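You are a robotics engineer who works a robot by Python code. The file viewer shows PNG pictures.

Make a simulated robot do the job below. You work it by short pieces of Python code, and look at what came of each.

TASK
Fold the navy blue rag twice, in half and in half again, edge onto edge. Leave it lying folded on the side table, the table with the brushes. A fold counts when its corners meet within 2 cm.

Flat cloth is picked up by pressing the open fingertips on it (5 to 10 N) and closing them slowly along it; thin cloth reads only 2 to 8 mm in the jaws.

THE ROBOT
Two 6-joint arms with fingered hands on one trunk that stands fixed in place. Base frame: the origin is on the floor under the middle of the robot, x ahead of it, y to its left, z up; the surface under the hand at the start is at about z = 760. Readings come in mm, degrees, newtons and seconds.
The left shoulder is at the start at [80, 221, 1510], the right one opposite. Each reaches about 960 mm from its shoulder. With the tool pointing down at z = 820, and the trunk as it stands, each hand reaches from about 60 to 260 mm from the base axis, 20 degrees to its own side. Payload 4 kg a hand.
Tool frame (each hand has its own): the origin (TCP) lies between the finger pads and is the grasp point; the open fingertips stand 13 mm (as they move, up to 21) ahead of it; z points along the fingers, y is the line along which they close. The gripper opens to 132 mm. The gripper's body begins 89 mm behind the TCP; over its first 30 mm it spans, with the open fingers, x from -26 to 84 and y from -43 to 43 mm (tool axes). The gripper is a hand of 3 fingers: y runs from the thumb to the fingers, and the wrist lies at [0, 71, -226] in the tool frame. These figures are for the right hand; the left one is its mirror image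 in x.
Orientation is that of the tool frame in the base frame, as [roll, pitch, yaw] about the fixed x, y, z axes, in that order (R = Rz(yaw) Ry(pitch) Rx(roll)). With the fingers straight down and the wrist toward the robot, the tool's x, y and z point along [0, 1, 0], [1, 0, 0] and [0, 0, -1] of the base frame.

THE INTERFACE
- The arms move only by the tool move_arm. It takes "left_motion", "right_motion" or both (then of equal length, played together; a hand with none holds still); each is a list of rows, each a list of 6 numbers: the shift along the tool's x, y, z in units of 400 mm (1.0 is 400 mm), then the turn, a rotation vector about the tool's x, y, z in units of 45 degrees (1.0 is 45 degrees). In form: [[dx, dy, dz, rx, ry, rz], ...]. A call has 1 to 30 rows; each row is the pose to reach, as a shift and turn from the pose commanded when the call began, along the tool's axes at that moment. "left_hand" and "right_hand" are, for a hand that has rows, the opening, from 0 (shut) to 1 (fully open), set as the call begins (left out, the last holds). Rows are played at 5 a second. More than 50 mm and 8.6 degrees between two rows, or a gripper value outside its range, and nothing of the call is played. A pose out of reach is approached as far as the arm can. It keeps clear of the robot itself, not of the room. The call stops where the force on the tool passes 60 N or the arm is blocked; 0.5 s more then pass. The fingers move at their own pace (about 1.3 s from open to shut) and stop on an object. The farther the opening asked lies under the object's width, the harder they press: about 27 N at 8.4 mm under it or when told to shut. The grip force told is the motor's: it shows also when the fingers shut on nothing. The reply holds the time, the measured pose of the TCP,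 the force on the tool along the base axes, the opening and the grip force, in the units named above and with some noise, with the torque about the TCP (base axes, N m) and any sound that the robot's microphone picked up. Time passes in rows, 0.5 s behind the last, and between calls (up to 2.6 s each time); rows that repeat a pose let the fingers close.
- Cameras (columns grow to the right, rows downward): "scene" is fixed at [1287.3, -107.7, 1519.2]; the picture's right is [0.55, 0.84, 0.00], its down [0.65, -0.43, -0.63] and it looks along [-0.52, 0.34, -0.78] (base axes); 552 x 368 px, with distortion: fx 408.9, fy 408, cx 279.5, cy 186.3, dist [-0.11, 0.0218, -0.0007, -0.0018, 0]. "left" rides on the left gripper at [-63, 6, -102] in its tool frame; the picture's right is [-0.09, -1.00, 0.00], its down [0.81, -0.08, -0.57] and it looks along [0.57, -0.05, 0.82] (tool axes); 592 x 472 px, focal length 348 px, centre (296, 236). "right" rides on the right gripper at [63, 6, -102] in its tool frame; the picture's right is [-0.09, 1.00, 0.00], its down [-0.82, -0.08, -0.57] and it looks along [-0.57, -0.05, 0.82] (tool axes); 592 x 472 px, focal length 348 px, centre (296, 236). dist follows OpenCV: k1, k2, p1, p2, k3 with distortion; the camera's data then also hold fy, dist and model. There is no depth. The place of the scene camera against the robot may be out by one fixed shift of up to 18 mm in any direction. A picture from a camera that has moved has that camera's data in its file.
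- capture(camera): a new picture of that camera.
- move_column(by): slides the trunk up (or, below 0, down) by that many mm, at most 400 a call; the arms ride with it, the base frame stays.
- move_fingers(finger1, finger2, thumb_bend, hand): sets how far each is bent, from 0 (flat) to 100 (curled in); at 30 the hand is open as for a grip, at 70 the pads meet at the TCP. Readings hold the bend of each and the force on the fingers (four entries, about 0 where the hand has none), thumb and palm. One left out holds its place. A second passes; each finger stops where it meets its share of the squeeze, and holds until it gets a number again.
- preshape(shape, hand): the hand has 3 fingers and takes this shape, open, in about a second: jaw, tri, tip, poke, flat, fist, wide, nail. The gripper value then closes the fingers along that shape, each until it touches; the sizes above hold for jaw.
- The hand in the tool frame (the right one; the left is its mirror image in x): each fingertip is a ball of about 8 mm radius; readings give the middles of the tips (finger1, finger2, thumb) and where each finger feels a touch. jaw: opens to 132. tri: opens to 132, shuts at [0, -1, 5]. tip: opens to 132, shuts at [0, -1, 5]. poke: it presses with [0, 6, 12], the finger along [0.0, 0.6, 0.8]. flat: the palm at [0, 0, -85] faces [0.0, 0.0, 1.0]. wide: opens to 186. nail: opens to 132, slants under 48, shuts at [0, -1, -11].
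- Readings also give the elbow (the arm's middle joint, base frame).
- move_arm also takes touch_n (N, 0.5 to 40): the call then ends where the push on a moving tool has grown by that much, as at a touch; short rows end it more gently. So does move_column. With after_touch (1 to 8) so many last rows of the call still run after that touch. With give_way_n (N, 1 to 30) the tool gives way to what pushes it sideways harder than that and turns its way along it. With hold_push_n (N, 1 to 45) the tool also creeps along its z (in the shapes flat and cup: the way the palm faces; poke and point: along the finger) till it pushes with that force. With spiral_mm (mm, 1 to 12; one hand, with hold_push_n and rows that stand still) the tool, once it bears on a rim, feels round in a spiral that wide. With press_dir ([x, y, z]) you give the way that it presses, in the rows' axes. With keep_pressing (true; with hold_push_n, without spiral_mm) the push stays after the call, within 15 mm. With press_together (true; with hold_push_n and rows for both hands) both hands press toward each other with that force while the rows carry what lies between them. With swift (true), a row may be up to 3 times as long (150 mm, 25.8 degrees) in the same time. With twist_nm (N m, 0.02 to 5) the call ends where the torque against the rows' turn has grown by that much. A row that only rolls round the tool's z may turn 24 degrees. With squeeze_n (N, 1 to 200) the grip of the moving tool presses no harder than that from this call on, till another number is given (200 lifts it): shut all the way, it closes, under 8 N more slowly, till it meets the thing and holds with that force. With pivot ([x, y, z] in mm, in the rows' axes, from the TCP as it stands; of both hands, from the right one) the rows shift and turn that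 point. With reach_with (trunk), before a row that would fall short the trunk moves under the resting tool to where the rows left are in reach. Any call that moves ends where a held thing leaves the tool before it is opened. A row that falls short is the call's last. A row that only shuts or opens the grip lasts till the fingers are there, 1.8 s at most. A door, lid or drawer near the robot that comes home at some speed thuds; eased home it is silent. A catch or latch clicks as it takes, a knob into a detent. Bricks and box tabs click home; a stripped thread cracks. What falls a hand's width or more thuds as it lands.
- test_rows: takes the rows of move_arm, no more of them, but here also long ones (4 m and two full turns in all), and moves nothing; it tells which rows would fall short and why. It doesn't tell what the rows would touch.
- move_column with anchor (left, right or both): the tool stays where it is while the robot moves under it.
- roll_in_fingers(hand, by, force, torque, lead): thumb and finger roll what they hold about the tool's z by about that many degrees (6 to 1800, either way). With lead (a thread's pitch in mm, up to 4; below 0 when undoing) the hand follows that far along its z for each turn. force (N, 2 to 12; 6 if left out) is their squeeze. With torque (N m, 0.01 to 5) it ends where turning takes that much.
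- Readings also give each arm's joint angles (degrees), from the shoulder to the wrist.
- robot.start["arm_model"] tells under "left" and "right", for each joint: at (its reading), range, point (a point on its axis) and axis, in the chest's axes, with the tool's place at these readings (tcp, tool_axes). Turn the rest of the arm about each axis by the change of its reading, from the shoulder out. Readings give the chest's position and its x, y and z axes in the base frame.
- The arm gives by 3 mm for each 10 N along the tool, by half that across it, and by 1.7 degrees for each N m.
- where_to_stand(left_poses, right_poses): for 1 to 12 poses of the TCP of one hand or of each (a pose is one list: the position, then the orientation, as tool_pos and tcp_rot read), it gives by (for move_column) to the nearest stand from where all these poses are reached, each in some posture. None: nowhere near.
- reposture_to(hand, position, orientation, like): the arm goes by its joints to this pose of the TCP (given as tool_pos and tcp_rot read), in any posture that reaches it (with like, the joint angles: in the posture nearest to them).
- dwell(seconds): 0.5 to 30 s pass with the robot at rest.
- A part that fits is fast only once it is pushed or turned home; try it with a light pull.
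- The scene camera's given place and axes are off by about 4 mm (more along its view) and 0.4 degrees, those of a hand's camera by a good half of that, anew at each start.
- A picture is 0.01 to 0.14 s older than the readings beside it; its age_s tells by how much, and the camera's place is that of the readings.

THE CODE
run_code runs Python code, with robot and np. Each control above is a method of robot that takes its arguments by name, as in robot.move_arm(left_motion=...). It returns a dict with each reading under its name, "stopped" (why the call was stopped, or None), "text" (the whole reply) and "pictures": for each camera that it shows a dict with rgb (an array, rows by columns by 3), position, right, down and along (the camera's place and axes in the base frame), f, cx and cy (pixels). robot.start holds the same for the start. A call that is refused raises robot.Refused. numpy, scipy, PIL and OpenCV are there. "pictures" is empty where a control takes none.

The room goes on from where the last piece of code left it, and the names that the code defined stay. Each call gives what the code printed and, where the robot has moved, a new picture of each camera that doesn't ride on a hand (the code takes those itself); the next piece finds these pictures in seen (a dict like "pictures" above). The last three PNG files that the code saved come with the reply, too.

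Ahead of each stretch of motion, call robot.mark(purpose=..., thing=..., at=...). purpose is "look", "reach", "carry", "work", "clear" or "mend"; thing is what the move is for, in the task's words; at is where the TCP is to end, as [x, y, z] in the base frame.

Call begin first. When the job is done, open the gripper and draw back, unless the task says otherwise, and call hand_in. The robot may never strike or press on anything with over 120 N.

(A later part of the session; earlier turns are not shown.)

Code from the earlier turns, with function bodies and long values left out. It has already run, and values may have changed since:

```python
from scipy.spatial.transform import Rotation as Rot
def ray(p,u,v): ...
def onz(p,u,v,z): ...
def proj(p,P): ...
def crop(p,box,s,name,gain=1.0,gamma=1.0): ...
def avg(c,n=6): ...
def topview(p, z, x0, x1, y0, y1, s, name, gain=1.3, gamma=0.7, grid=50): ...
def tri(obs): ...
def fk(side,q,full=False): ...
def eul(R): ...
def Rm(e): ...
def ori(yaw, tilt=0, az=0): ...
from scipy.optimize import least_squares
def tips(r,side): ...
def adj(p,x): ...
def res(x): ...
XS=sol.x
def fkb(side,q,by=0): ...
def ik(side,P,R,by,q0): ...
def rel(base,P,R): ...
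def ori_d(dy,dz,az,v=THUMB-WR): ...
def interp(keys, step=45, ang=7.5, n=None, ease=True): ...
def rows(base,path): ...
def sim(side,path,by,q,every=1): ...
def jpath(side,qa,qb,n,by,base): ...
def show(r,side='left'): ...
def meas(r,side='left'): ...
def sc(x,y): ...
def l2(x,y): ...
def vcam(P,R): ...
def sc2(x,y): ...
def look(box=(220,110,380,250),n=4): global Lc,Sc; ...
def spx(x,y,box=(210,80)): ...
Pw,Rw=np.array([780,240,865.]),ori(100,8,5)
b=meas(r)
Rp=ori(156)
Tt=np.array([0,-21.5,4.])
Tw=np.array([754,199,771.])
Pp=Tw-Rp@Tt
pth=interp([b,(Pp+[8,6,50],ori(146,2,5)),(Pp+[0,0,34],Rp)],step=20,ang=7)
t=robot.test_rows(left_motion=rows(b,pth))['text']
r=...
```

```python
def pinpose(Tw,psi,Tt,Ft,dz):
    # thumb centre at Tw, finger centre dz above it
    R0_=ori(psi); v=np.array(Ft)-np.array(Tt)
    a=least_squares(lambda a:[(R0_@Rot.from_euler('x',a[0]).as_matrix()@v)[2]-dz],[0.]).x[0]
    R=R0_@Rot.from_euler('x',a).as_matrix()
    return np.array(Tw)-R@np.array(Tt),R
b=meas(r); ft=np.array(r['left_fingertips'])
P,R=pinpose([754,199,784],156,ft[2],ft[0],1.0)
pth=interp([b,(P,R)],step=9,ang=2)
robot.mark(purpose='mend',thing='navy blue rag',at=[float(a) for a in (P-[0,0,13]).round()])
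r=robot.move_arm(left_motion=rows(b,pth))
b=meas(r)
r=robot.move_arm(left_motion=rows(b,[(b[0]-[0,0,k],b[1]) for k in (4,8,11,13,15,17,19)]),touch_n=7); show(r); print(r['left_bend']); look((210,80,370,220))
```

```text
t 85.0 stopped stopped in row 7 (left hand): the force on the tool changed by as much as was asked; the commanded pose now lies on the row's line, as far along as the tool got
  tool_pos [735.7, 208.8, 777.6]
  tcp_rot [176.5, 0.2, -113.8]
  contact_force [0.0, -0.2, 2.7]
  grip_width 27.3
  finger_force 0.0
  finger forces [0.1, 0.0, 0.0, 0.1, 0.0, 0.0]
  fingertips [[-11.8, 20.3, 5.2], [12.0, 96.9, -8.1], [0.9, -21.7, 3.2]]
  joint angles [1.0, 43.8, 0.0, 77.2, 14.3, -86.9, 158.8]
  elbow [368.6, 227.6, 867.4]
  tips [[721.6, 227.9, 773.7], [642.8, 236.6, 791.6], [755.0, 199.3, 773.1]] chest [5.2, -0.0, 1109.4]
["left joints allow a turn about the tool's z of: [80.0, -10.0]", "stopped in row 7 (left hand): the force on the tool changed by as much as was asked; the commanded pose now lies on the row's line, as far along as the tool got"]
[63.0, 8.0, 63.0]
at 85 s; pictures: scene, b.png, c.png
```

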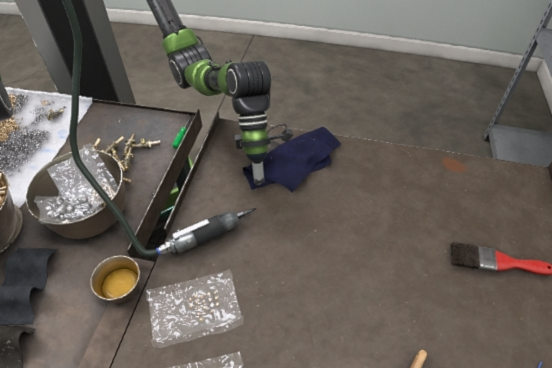

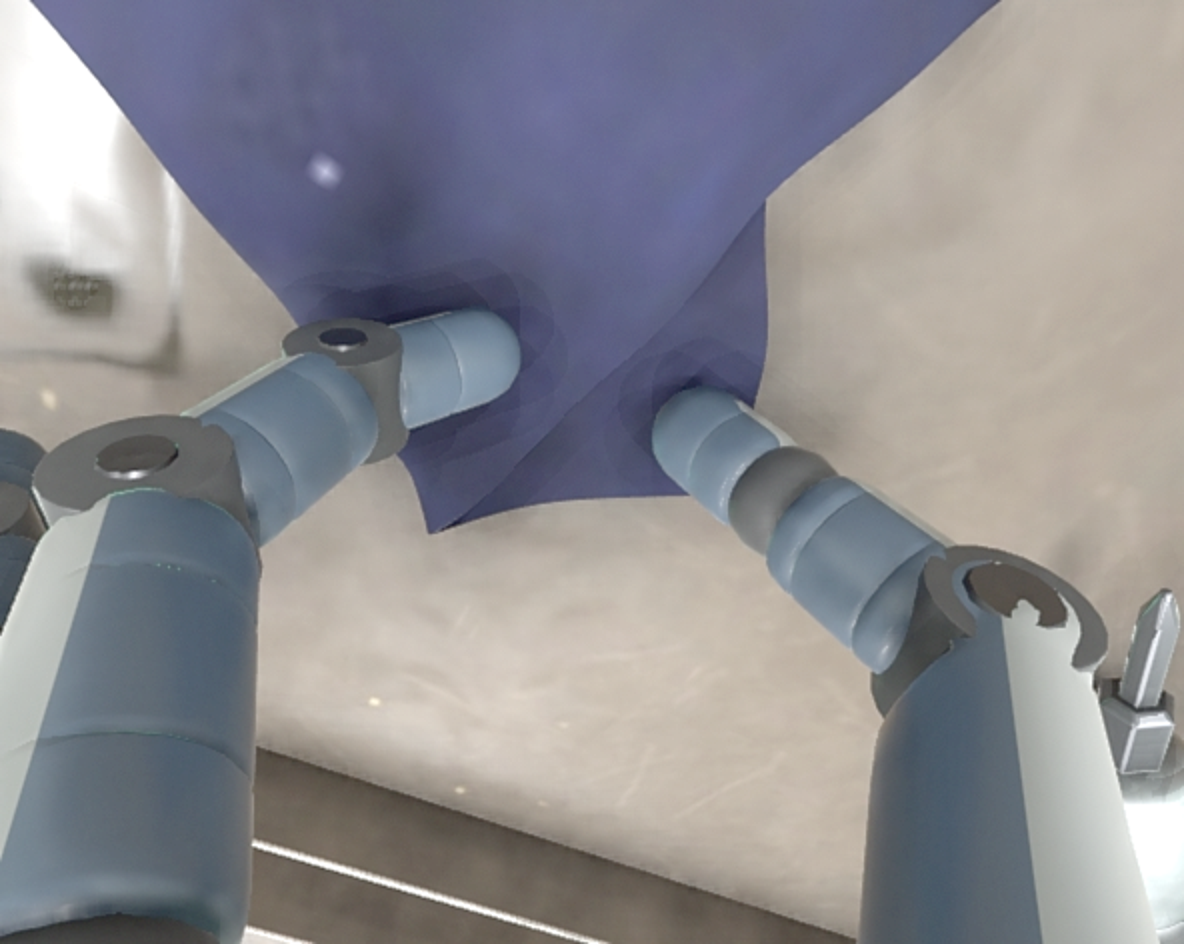

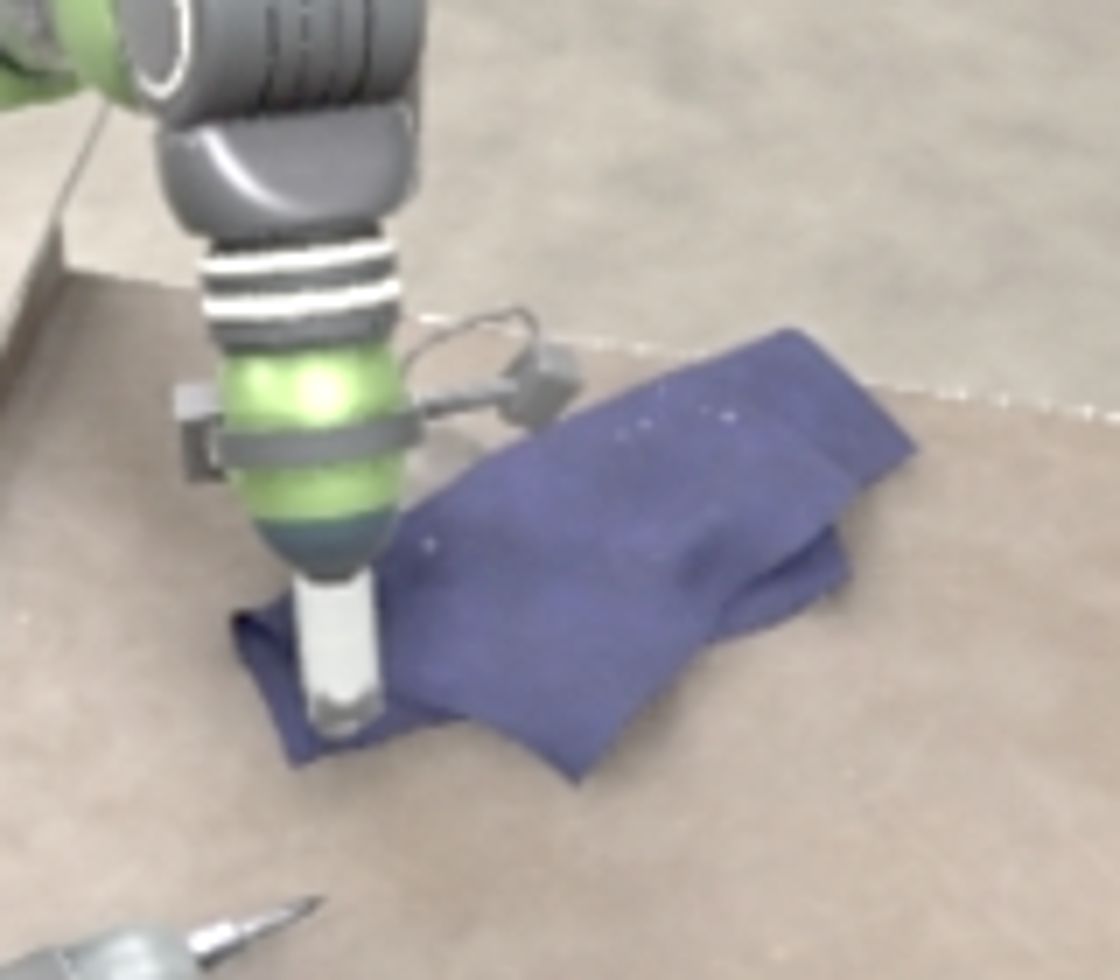

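```python
b=meas(r); ft=np.array(r['left_fingertips']); Tw=tips(r,'left')[2]
P,R=pinpose(Tw-[0,0,1.8],158,ft[2],ft[0]+[0,10,0],0.8)
robot.mark(purpose='mend',thing='navy blue rag',at=[float(a) for a in P.round()])
r=robot.move_arm(left_motion=rows(b,interp([b,(P,R)],n=2))); print(r['left_contact_force'])
r=robot.move_fingers(finger1=51,hand='left'); show(r); print(r['left_bend']); look((210,80,370,220))
```

```text
[0.9, 0.5, 4.9]
t 86.6 stopped None
  tool_pos [734.0, 208.3, 776.9]
  tcp_rot [176.6, -0.4, -112.1]
  contact_force [0.4, 0.7, 3.8]
  grip_width 44.1
  finger_force 0.0
  finger forces [0.1, 0.1, 0.1, 0.0, 0.0, 0.1]
  fingertips [[-11.6, 37.8, 5.2], [12.0, 96.9, -8.1], [0.2, -20.4, 3.9]]
  joint angles [1.0, 43.5, 0.0, 77.5, 13.8, -86.7, 160.4]
  elbow [364.9, 225.7, 865.6]
  tips [[703.1, 233.3, 773.9], [640.3, 233.5, 790.8], [752.6, 200.5, 771.8]] chest [3.8, 0.0, 1109.7]
[52.0, 8.0, 63.0]
at 87 s; pictures: scene, b.png, c.png
```

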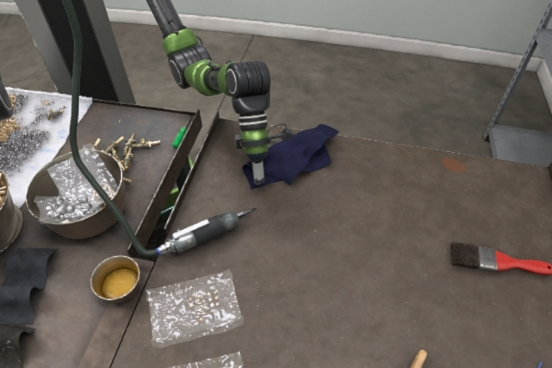

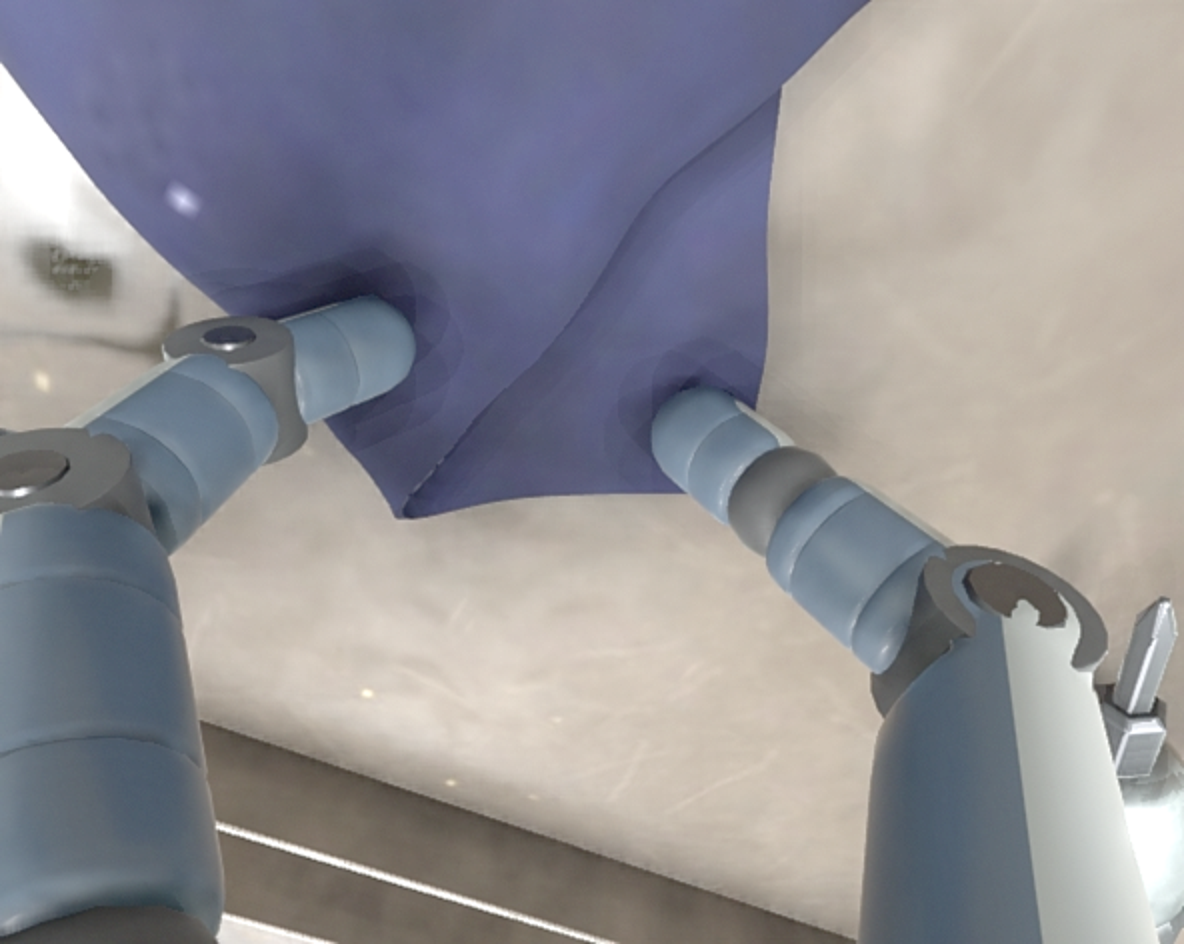

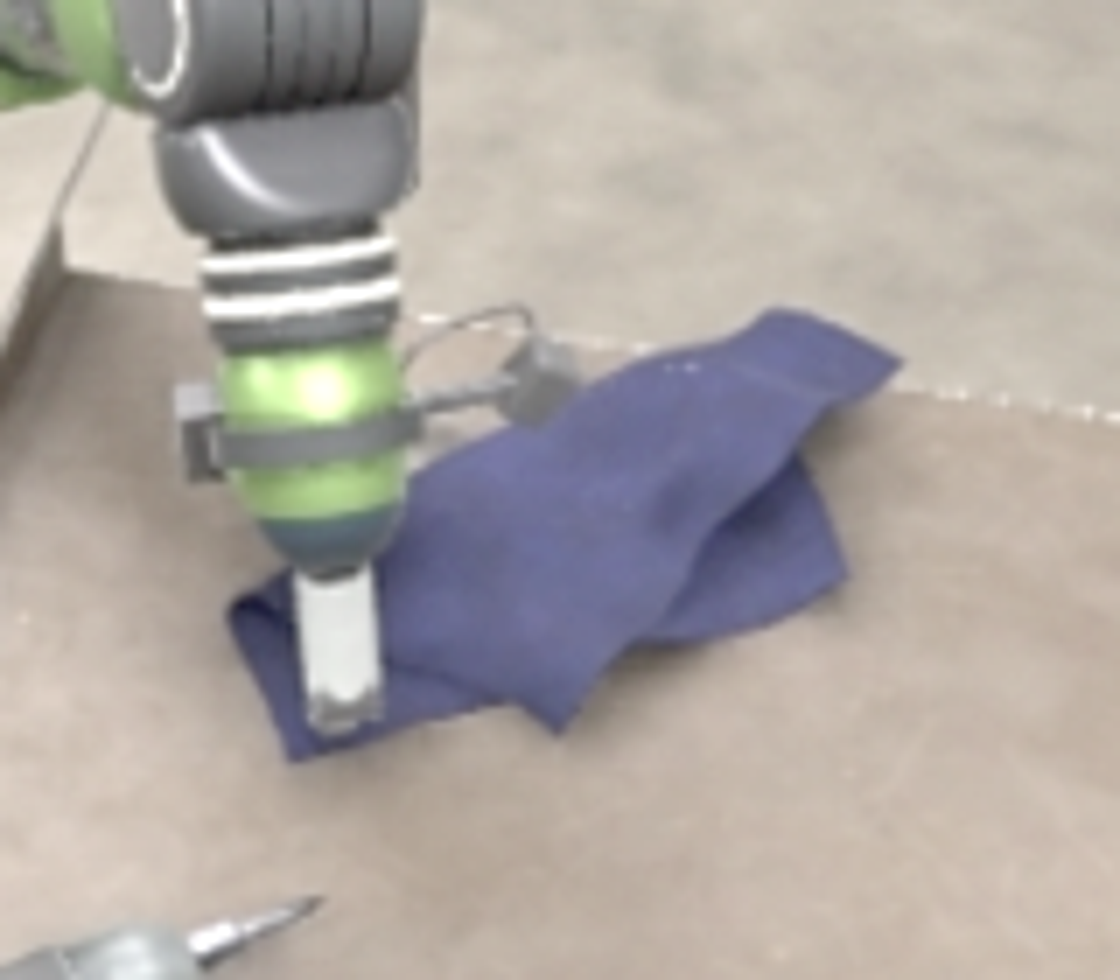

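```python
b=meas(r); ft=np.array(r['left_fingertips']); Tw=tips(r,'left')[2]
P,R=pinpose(Tw-[0,0,0.6],168.5,ft[2],ft[0]+[0,10,0],1.2)
pth=interp([b,(P,R)],n=5)
print(robot.test_rows(left_motion=rows(b,pth))['text'])
r=robot.move_arm(left_motion=rows(b,pth)); show(r)
Sa=adj(avg('scene',4),XS); crop(Sa,(210,80,370,220),7,'a.png',1.4,0.62)
r=robot.move_fingers(finger1=40,hand='left'); show(r); print(r['left_bend']); look((210,80,370,220))
```

```text
every row is in reach
left fingertips at the last pose, as now bent (base frame): [[698.0, 224.0, 769.0], [636.0, 212.0, 785.0], [752.0, 200.0, 768.0]]
t 88.7 stopped None
  tool_pos [732.1, 204.1, 776.7]
  tcp_rot [177.9, 0.2, -101.8]
  contact_force [0.2, -0.3, 6.2]
  grip_width 44.4
  finger_force 0.0
  finger forces [0.0, 0.0, 0.0, 0.0, 0.1, 0.0]
  fingertips [[-11.6, 37.8, 5.2], [12.0, 96.9, -8.1], [0.2, -20.4, 3.9]]
  joint angles [-0.4, 42.0, 0.0, 80.1, 6.8, -84.8, 170.3]
  elbow [358.6, 217.1, 856.4]
  tips [[697.3, 223.2, 772.9], [635.1, 212.1, 788.3], [751.9, 199.8, 772.1]] chest [3.6, -0.1, 1109.7]
["left joints allow a turn about the tool's z of: [90.0, 0.0]"]
t 89.6 stopped None
  tool_pos [732.1, 204.0, 776.5]
  tcp_rot [178.0, 0.2, -101.7]
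  contact_force [-0.1, -0.6, 6.3]
  grip_width 62.4
  finger_force 0.0
  finger forces [0.0, 0.1, 0.0, 0.0, 0.0, 0.1]
  fingertips [[-13.3, 57.8, 6.1], [12.0, 96.9, -8.1], [0.2, -20.4, 3.9]]
  joint angles [-0.4, 41.9, 0.0, 80.2, 6.7, -84.7, 170.4]
  elbow [358.6, 217.1, 856.4]
  tips [[678.0, 228.8, 772.5], [635.1, 211.8, 787.9], [751.9, 199.7, 771.9]] chest [3.6, 0.0, 1109.7]
[41.0, 8.0, 63.0]
at 91 s; pictures: scene, a.png, b.png, c.png
```

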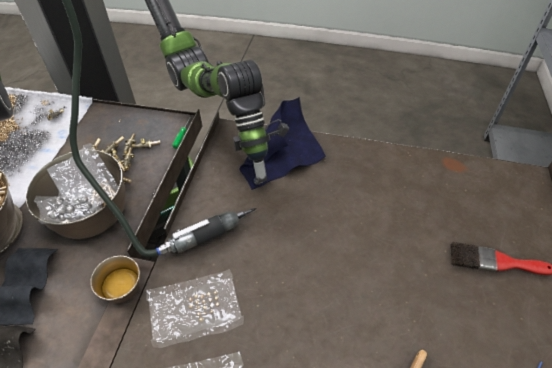

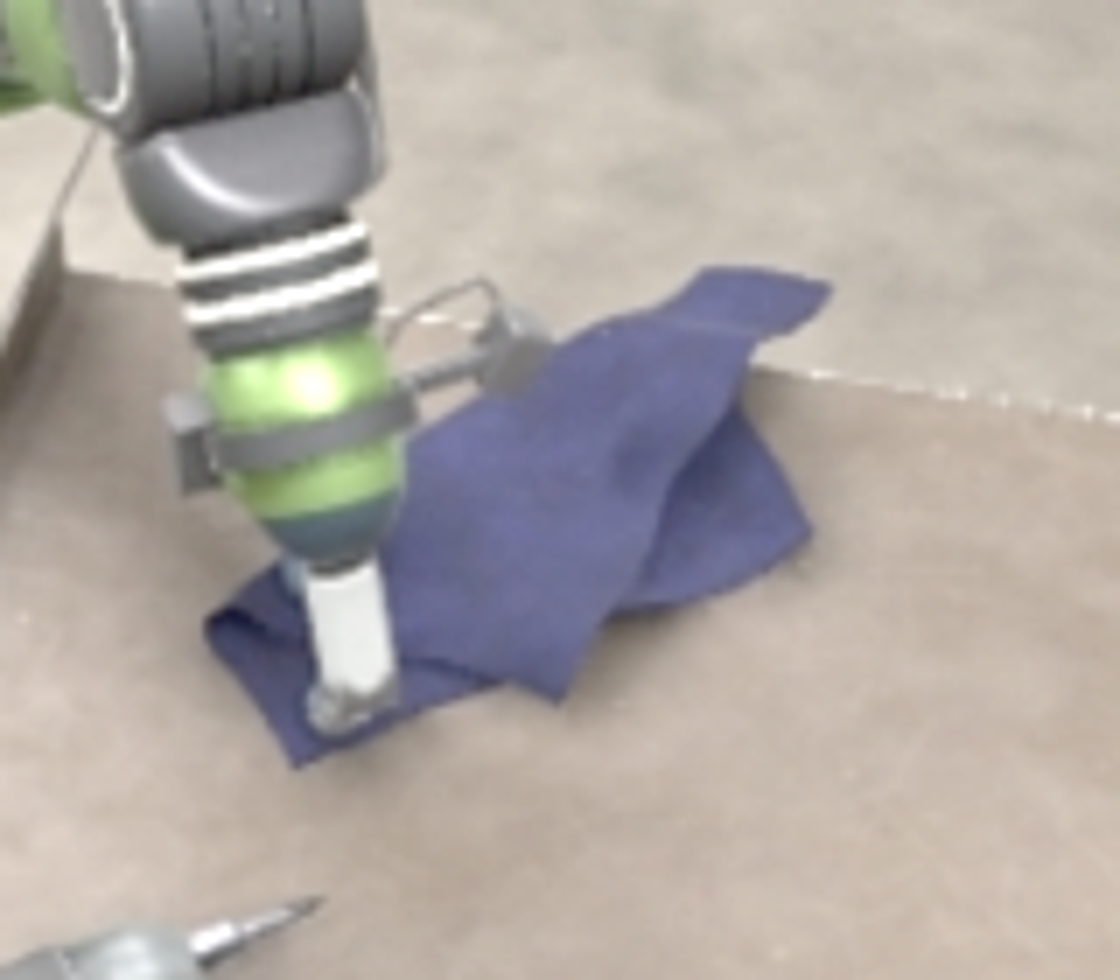

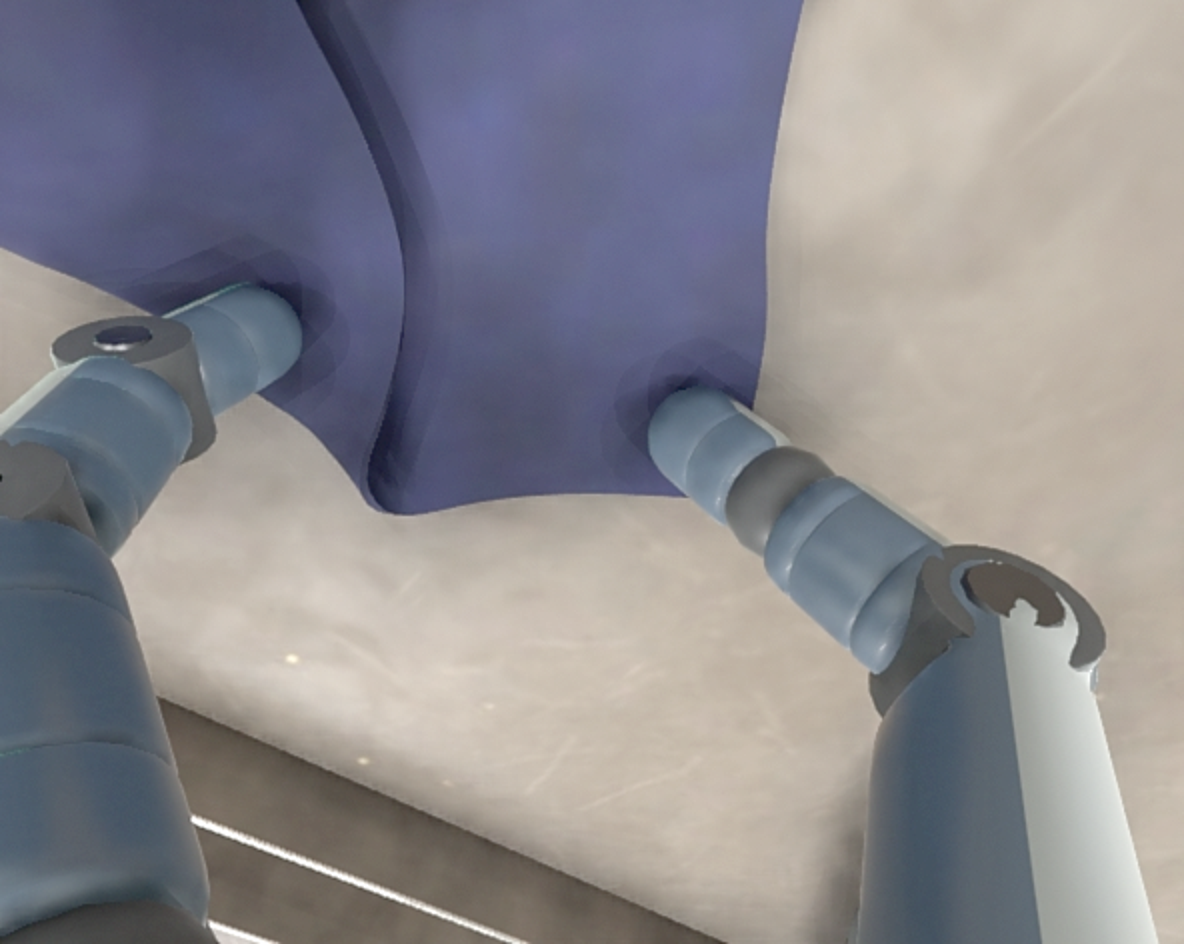

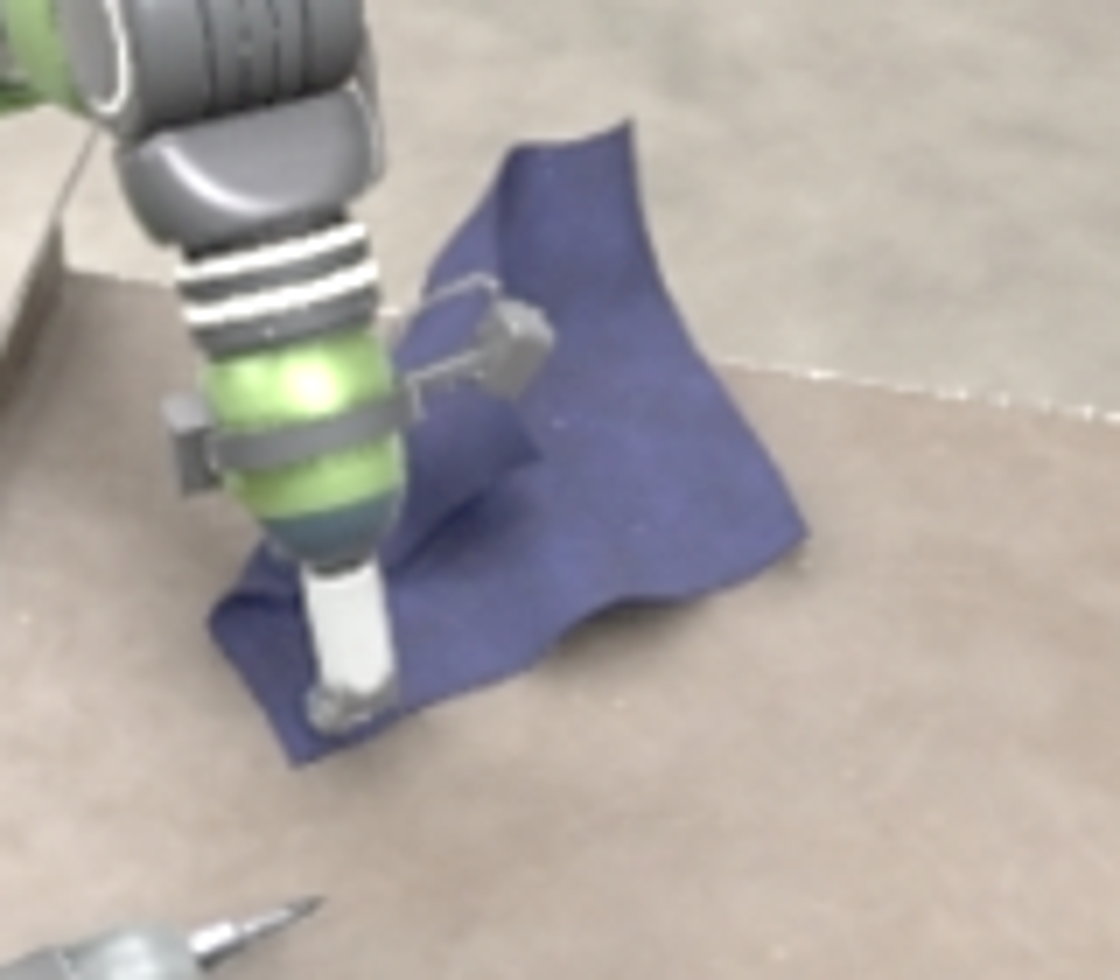

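```python
robot.mark(purpose='mend',thing='navy blue rag',at=[758,212,777])
r=robot.move_fingers(finger1=63,hand='left')
b=meas(r); ft=np.array(r['left_fingertips']); Tw=tips(r,'left')[2]
P,R=pinpose(Tw+[24,4,0],151,ft[2],ft[0],1.2)
pth=interp([b,(P,R)],step=6,ang=3.5)
r=robot.move_arm(left_motion=rows(b,pth)); show(r); look((210,80,370,220))
```

```text
t 94.0 stopped None
  tool_pos [760.0, 212.8, 777.1]
  tcp_rot [176.2, -0.1, -119.2]
  contact_force [-1.1, -0.3, 4.9]
  grip_width 27.6
  finger_force 0.1
  finger forces [0.1, 0.1, 0.0, 0.0, 0.0, 0.0]
  fingertips [[-11.5, 21.2, 5.2], [12.0, 96.9, -8.1], [-0.4, -19.8, 3.4]]
  joint angles [1.8, 48.3, 0.0, 68.4, 17.8, -84.6, 152.4]
  elbow [385.5, 230.0, 885.4]
  tips [[746.8, 233.3, 773.3], [670.2, 249.3, 791.6], [777.2, 203.6, 772.4]] chest [3.5, 0.0, 1109.7]
["left joints allow a turn about the tool's z of: [70.0, -20.0]"]
at 94 s; pictures: scene, b.png, c.png
```

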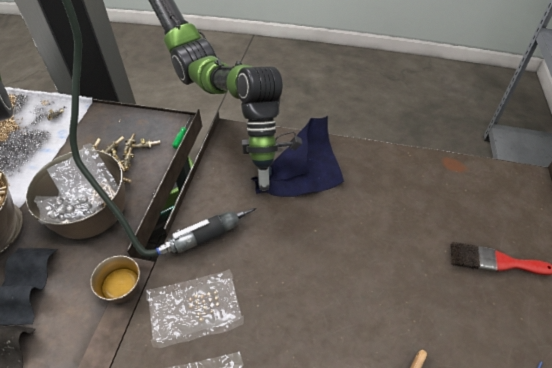

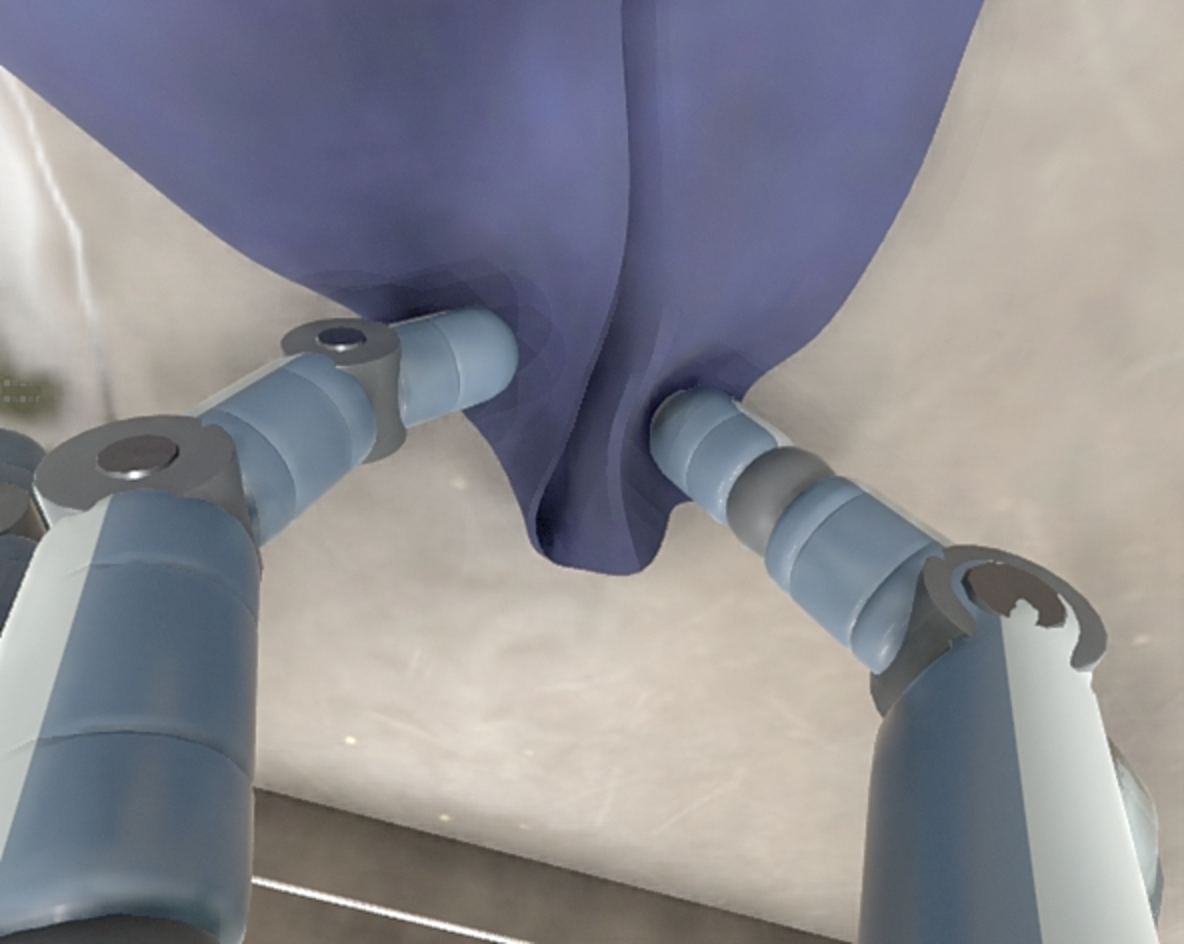

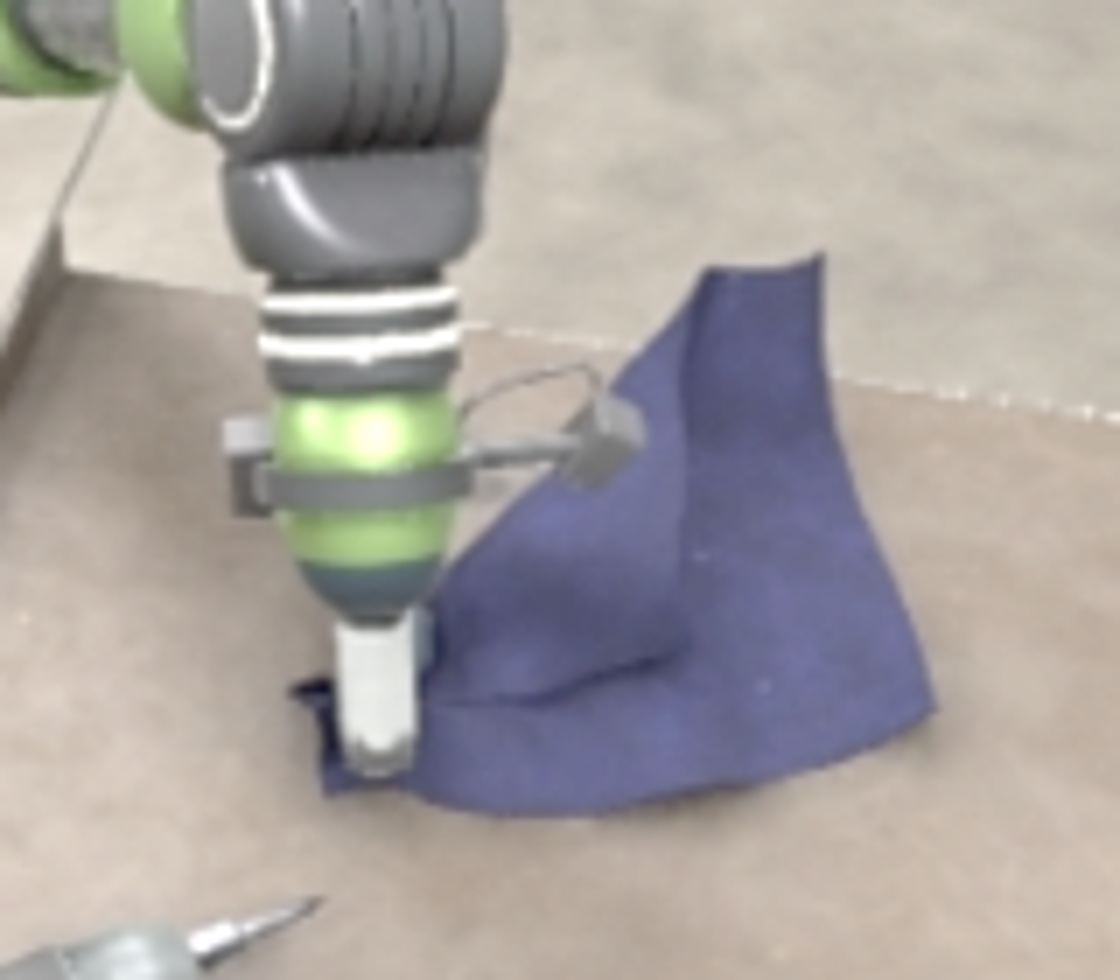

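```python
b=meas(r)
robot.mark(purpose='clear',thing='navy blue rag',at=[775,300,940])
Pw,Rw=np.array([775,305,945.]),ori(165,14,70)
pth=interp([b,(b[0]+[2,0,30],b[1]),(b[0]+[8,15,100],ori(155,3,70)),(Pw,Rw)],step=22,ang=7)
r=robot.move_arm(left_motion=rows(b,pth[:4]))
b=meas(r)
r=robot.move_arm(left_motion=rows(b,pth[4:]),left_hand=1); show(r); look((210,90,370,230)); _=topview(Lc,768,580,920,130,500,2.8,'a.png')
```

```text
Traceback (most recent call last):
  File "code43", line 8, in <module>
    r=robot.move_arm(left_motion=rows(b,pth[4:]),left_hand=1); show(r); look((210,90,370,230)); _=topview(Lc,768,580,920,130,500,2.8,'a.png')
Refused: row 1 steps farther than a row can; nothing moved
at 95 s; pictures: scene
```

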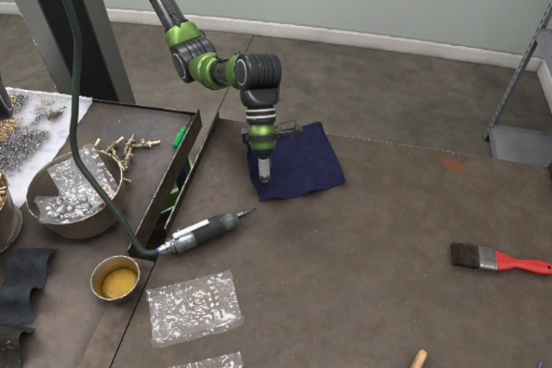

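```python
show(r)
r=robot.capture(camera='scene'); print([k for k in r.keys()][:8])
if 'left_tool_pos' in r: show(r)
look((210,90,370,230))
```

```text
t 95.3 stopped stopped in row 4 (left hand): the held thing left the tool; the commanded pose is now the measured one
  tool_pos [761.3, 213.8, 808.9]
  tcp_rot [176.7, 0.6, -118.5]
  contact_force [0.3, 0.2, -0.1]
  grip_width 28.0
  finger_force 0.0
  finger forces [0.0, 0.0, 0.1, 0.0, 0.0, 0.0]
  fingertips [[-12.3, 20.0, 5.6], [12.0, 96.9, -8.1], [0.1, -21.2, 4.1]]
  joint angles [1.7, 50.2, 0.0, 70.7, 17.1, -87.7, 154.0]
  elbow [392.6, 225.9, 896.4]
  tips [[749.4, 234.3, 804.6], [670.9, 249.1, 822.4], [779.7, 203.8, 803.6]] chest [3.9, 0.2, 1109.0]
["left joints allow a turn about the tool's z of: [80.0, -20.0]", 'stopped in row 4 (left hand): the held thing left the tool; the commanded pose is now the measured one']
['stopped', 'text', 'taken', 'pictures']
at 96 s; pictures: b.png, c.png
```

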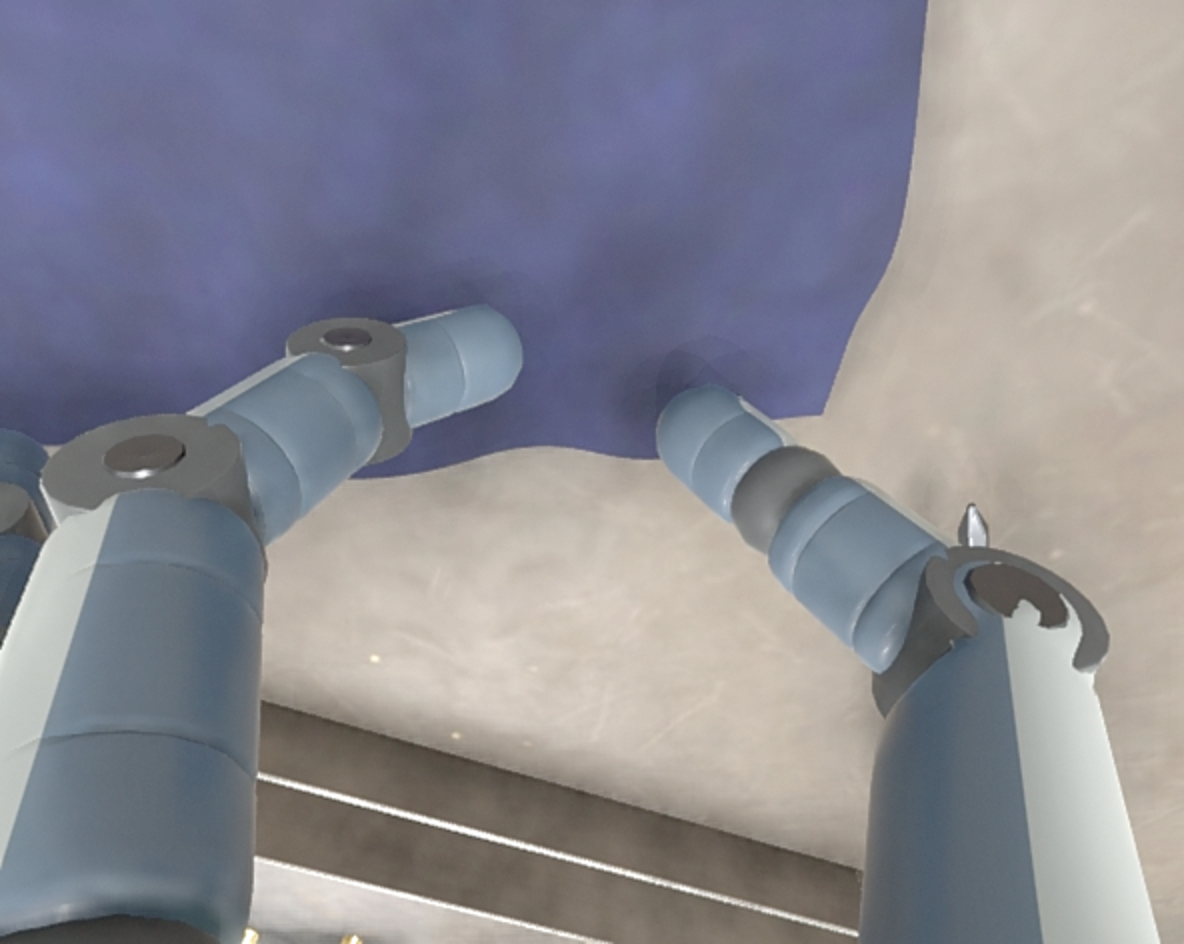

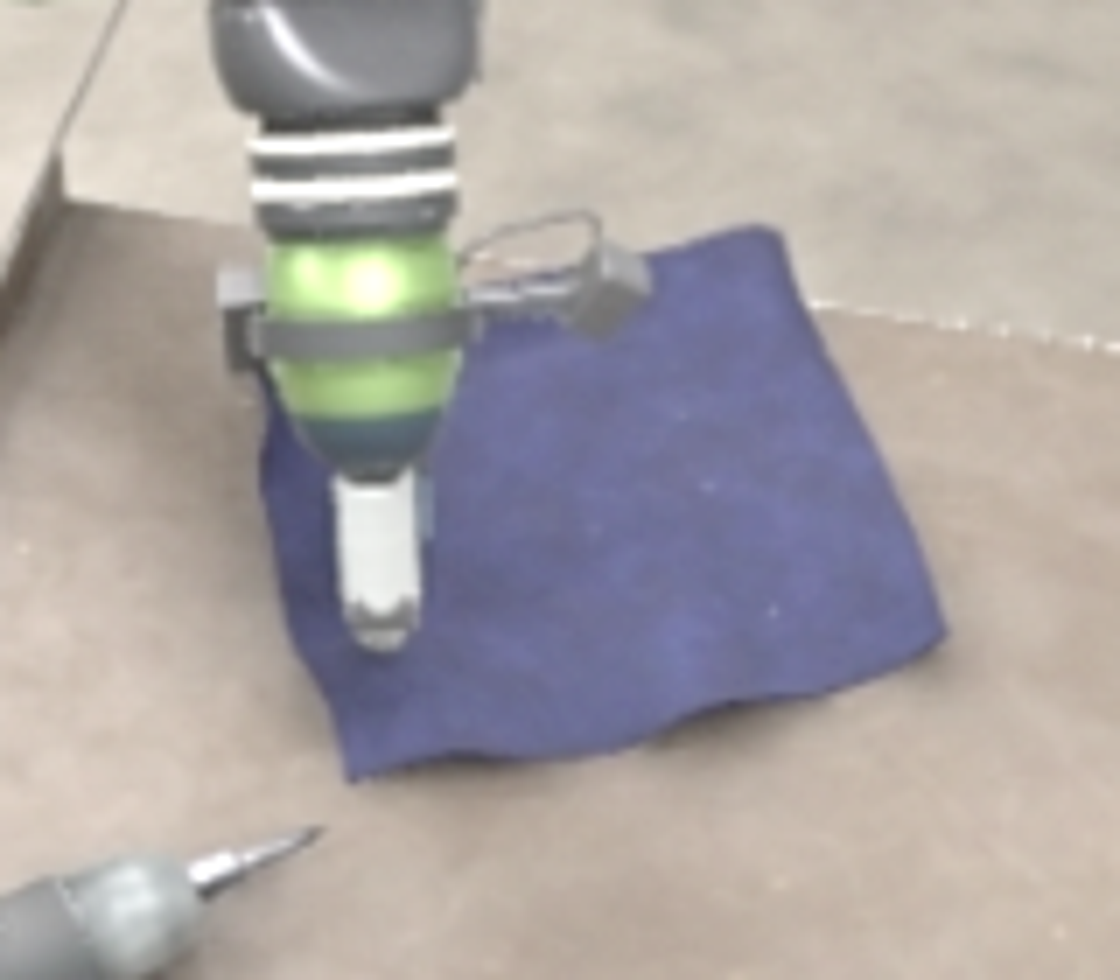

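```python
b=(np.array([761.3,213.8,808.9]),Rm([176.7,0.6,-118.5]))
Pw,Rw=np.array([772,318,950.]),ori(160,14,70)
pth=interp([b,(b[0]+[3,15,55],ori(154,3,70)),(Pw,Rw)],step=30,ang=7)
robot.mark(purpose='reach',thing='navy blue rag',at=[772,318,950])
r=robot.move_arm(left_motion=rows(b,pth),left_hand=1); show(r); look((210,90,370,230)); _=topview(Lc,766,560,920,130,500,2.8,'a.png')
```

```text
t 98.1 stopped None
  tool_pos [772.5, 320.2, 950.3]
  tcp_rot [179.8, 13.9, -110.3]
  contact_force [0.4, -0.4, -0.4]
  grip_width 132.0
  finger_force 0.0
  finger forces [0.0, 0.1, 0.0, 0.1, 0.1, 0.1]
  fingertips [[-12.6, 74.0, 5.6], [11.2, 73.3, 4.8], [0.2, -75.5, 4.2]]
  joint angles [6.8, 59.7, 0.0, 76.2, 7.4, -94.4, 151.3]
  elbow [423.2, 262.9, 955.2]
  tips [[707.8, 358.6, 948.1], [700.3, 336.5, 943.2], [843.6, 294.8, 945.9]] chest [3.8, 0.4, 1109.0]
["left joints allow a turn about the tool's z of: [60.0, -20.0]"]
at 98 s; pictures: scene, b.png, c.png, a.png
```

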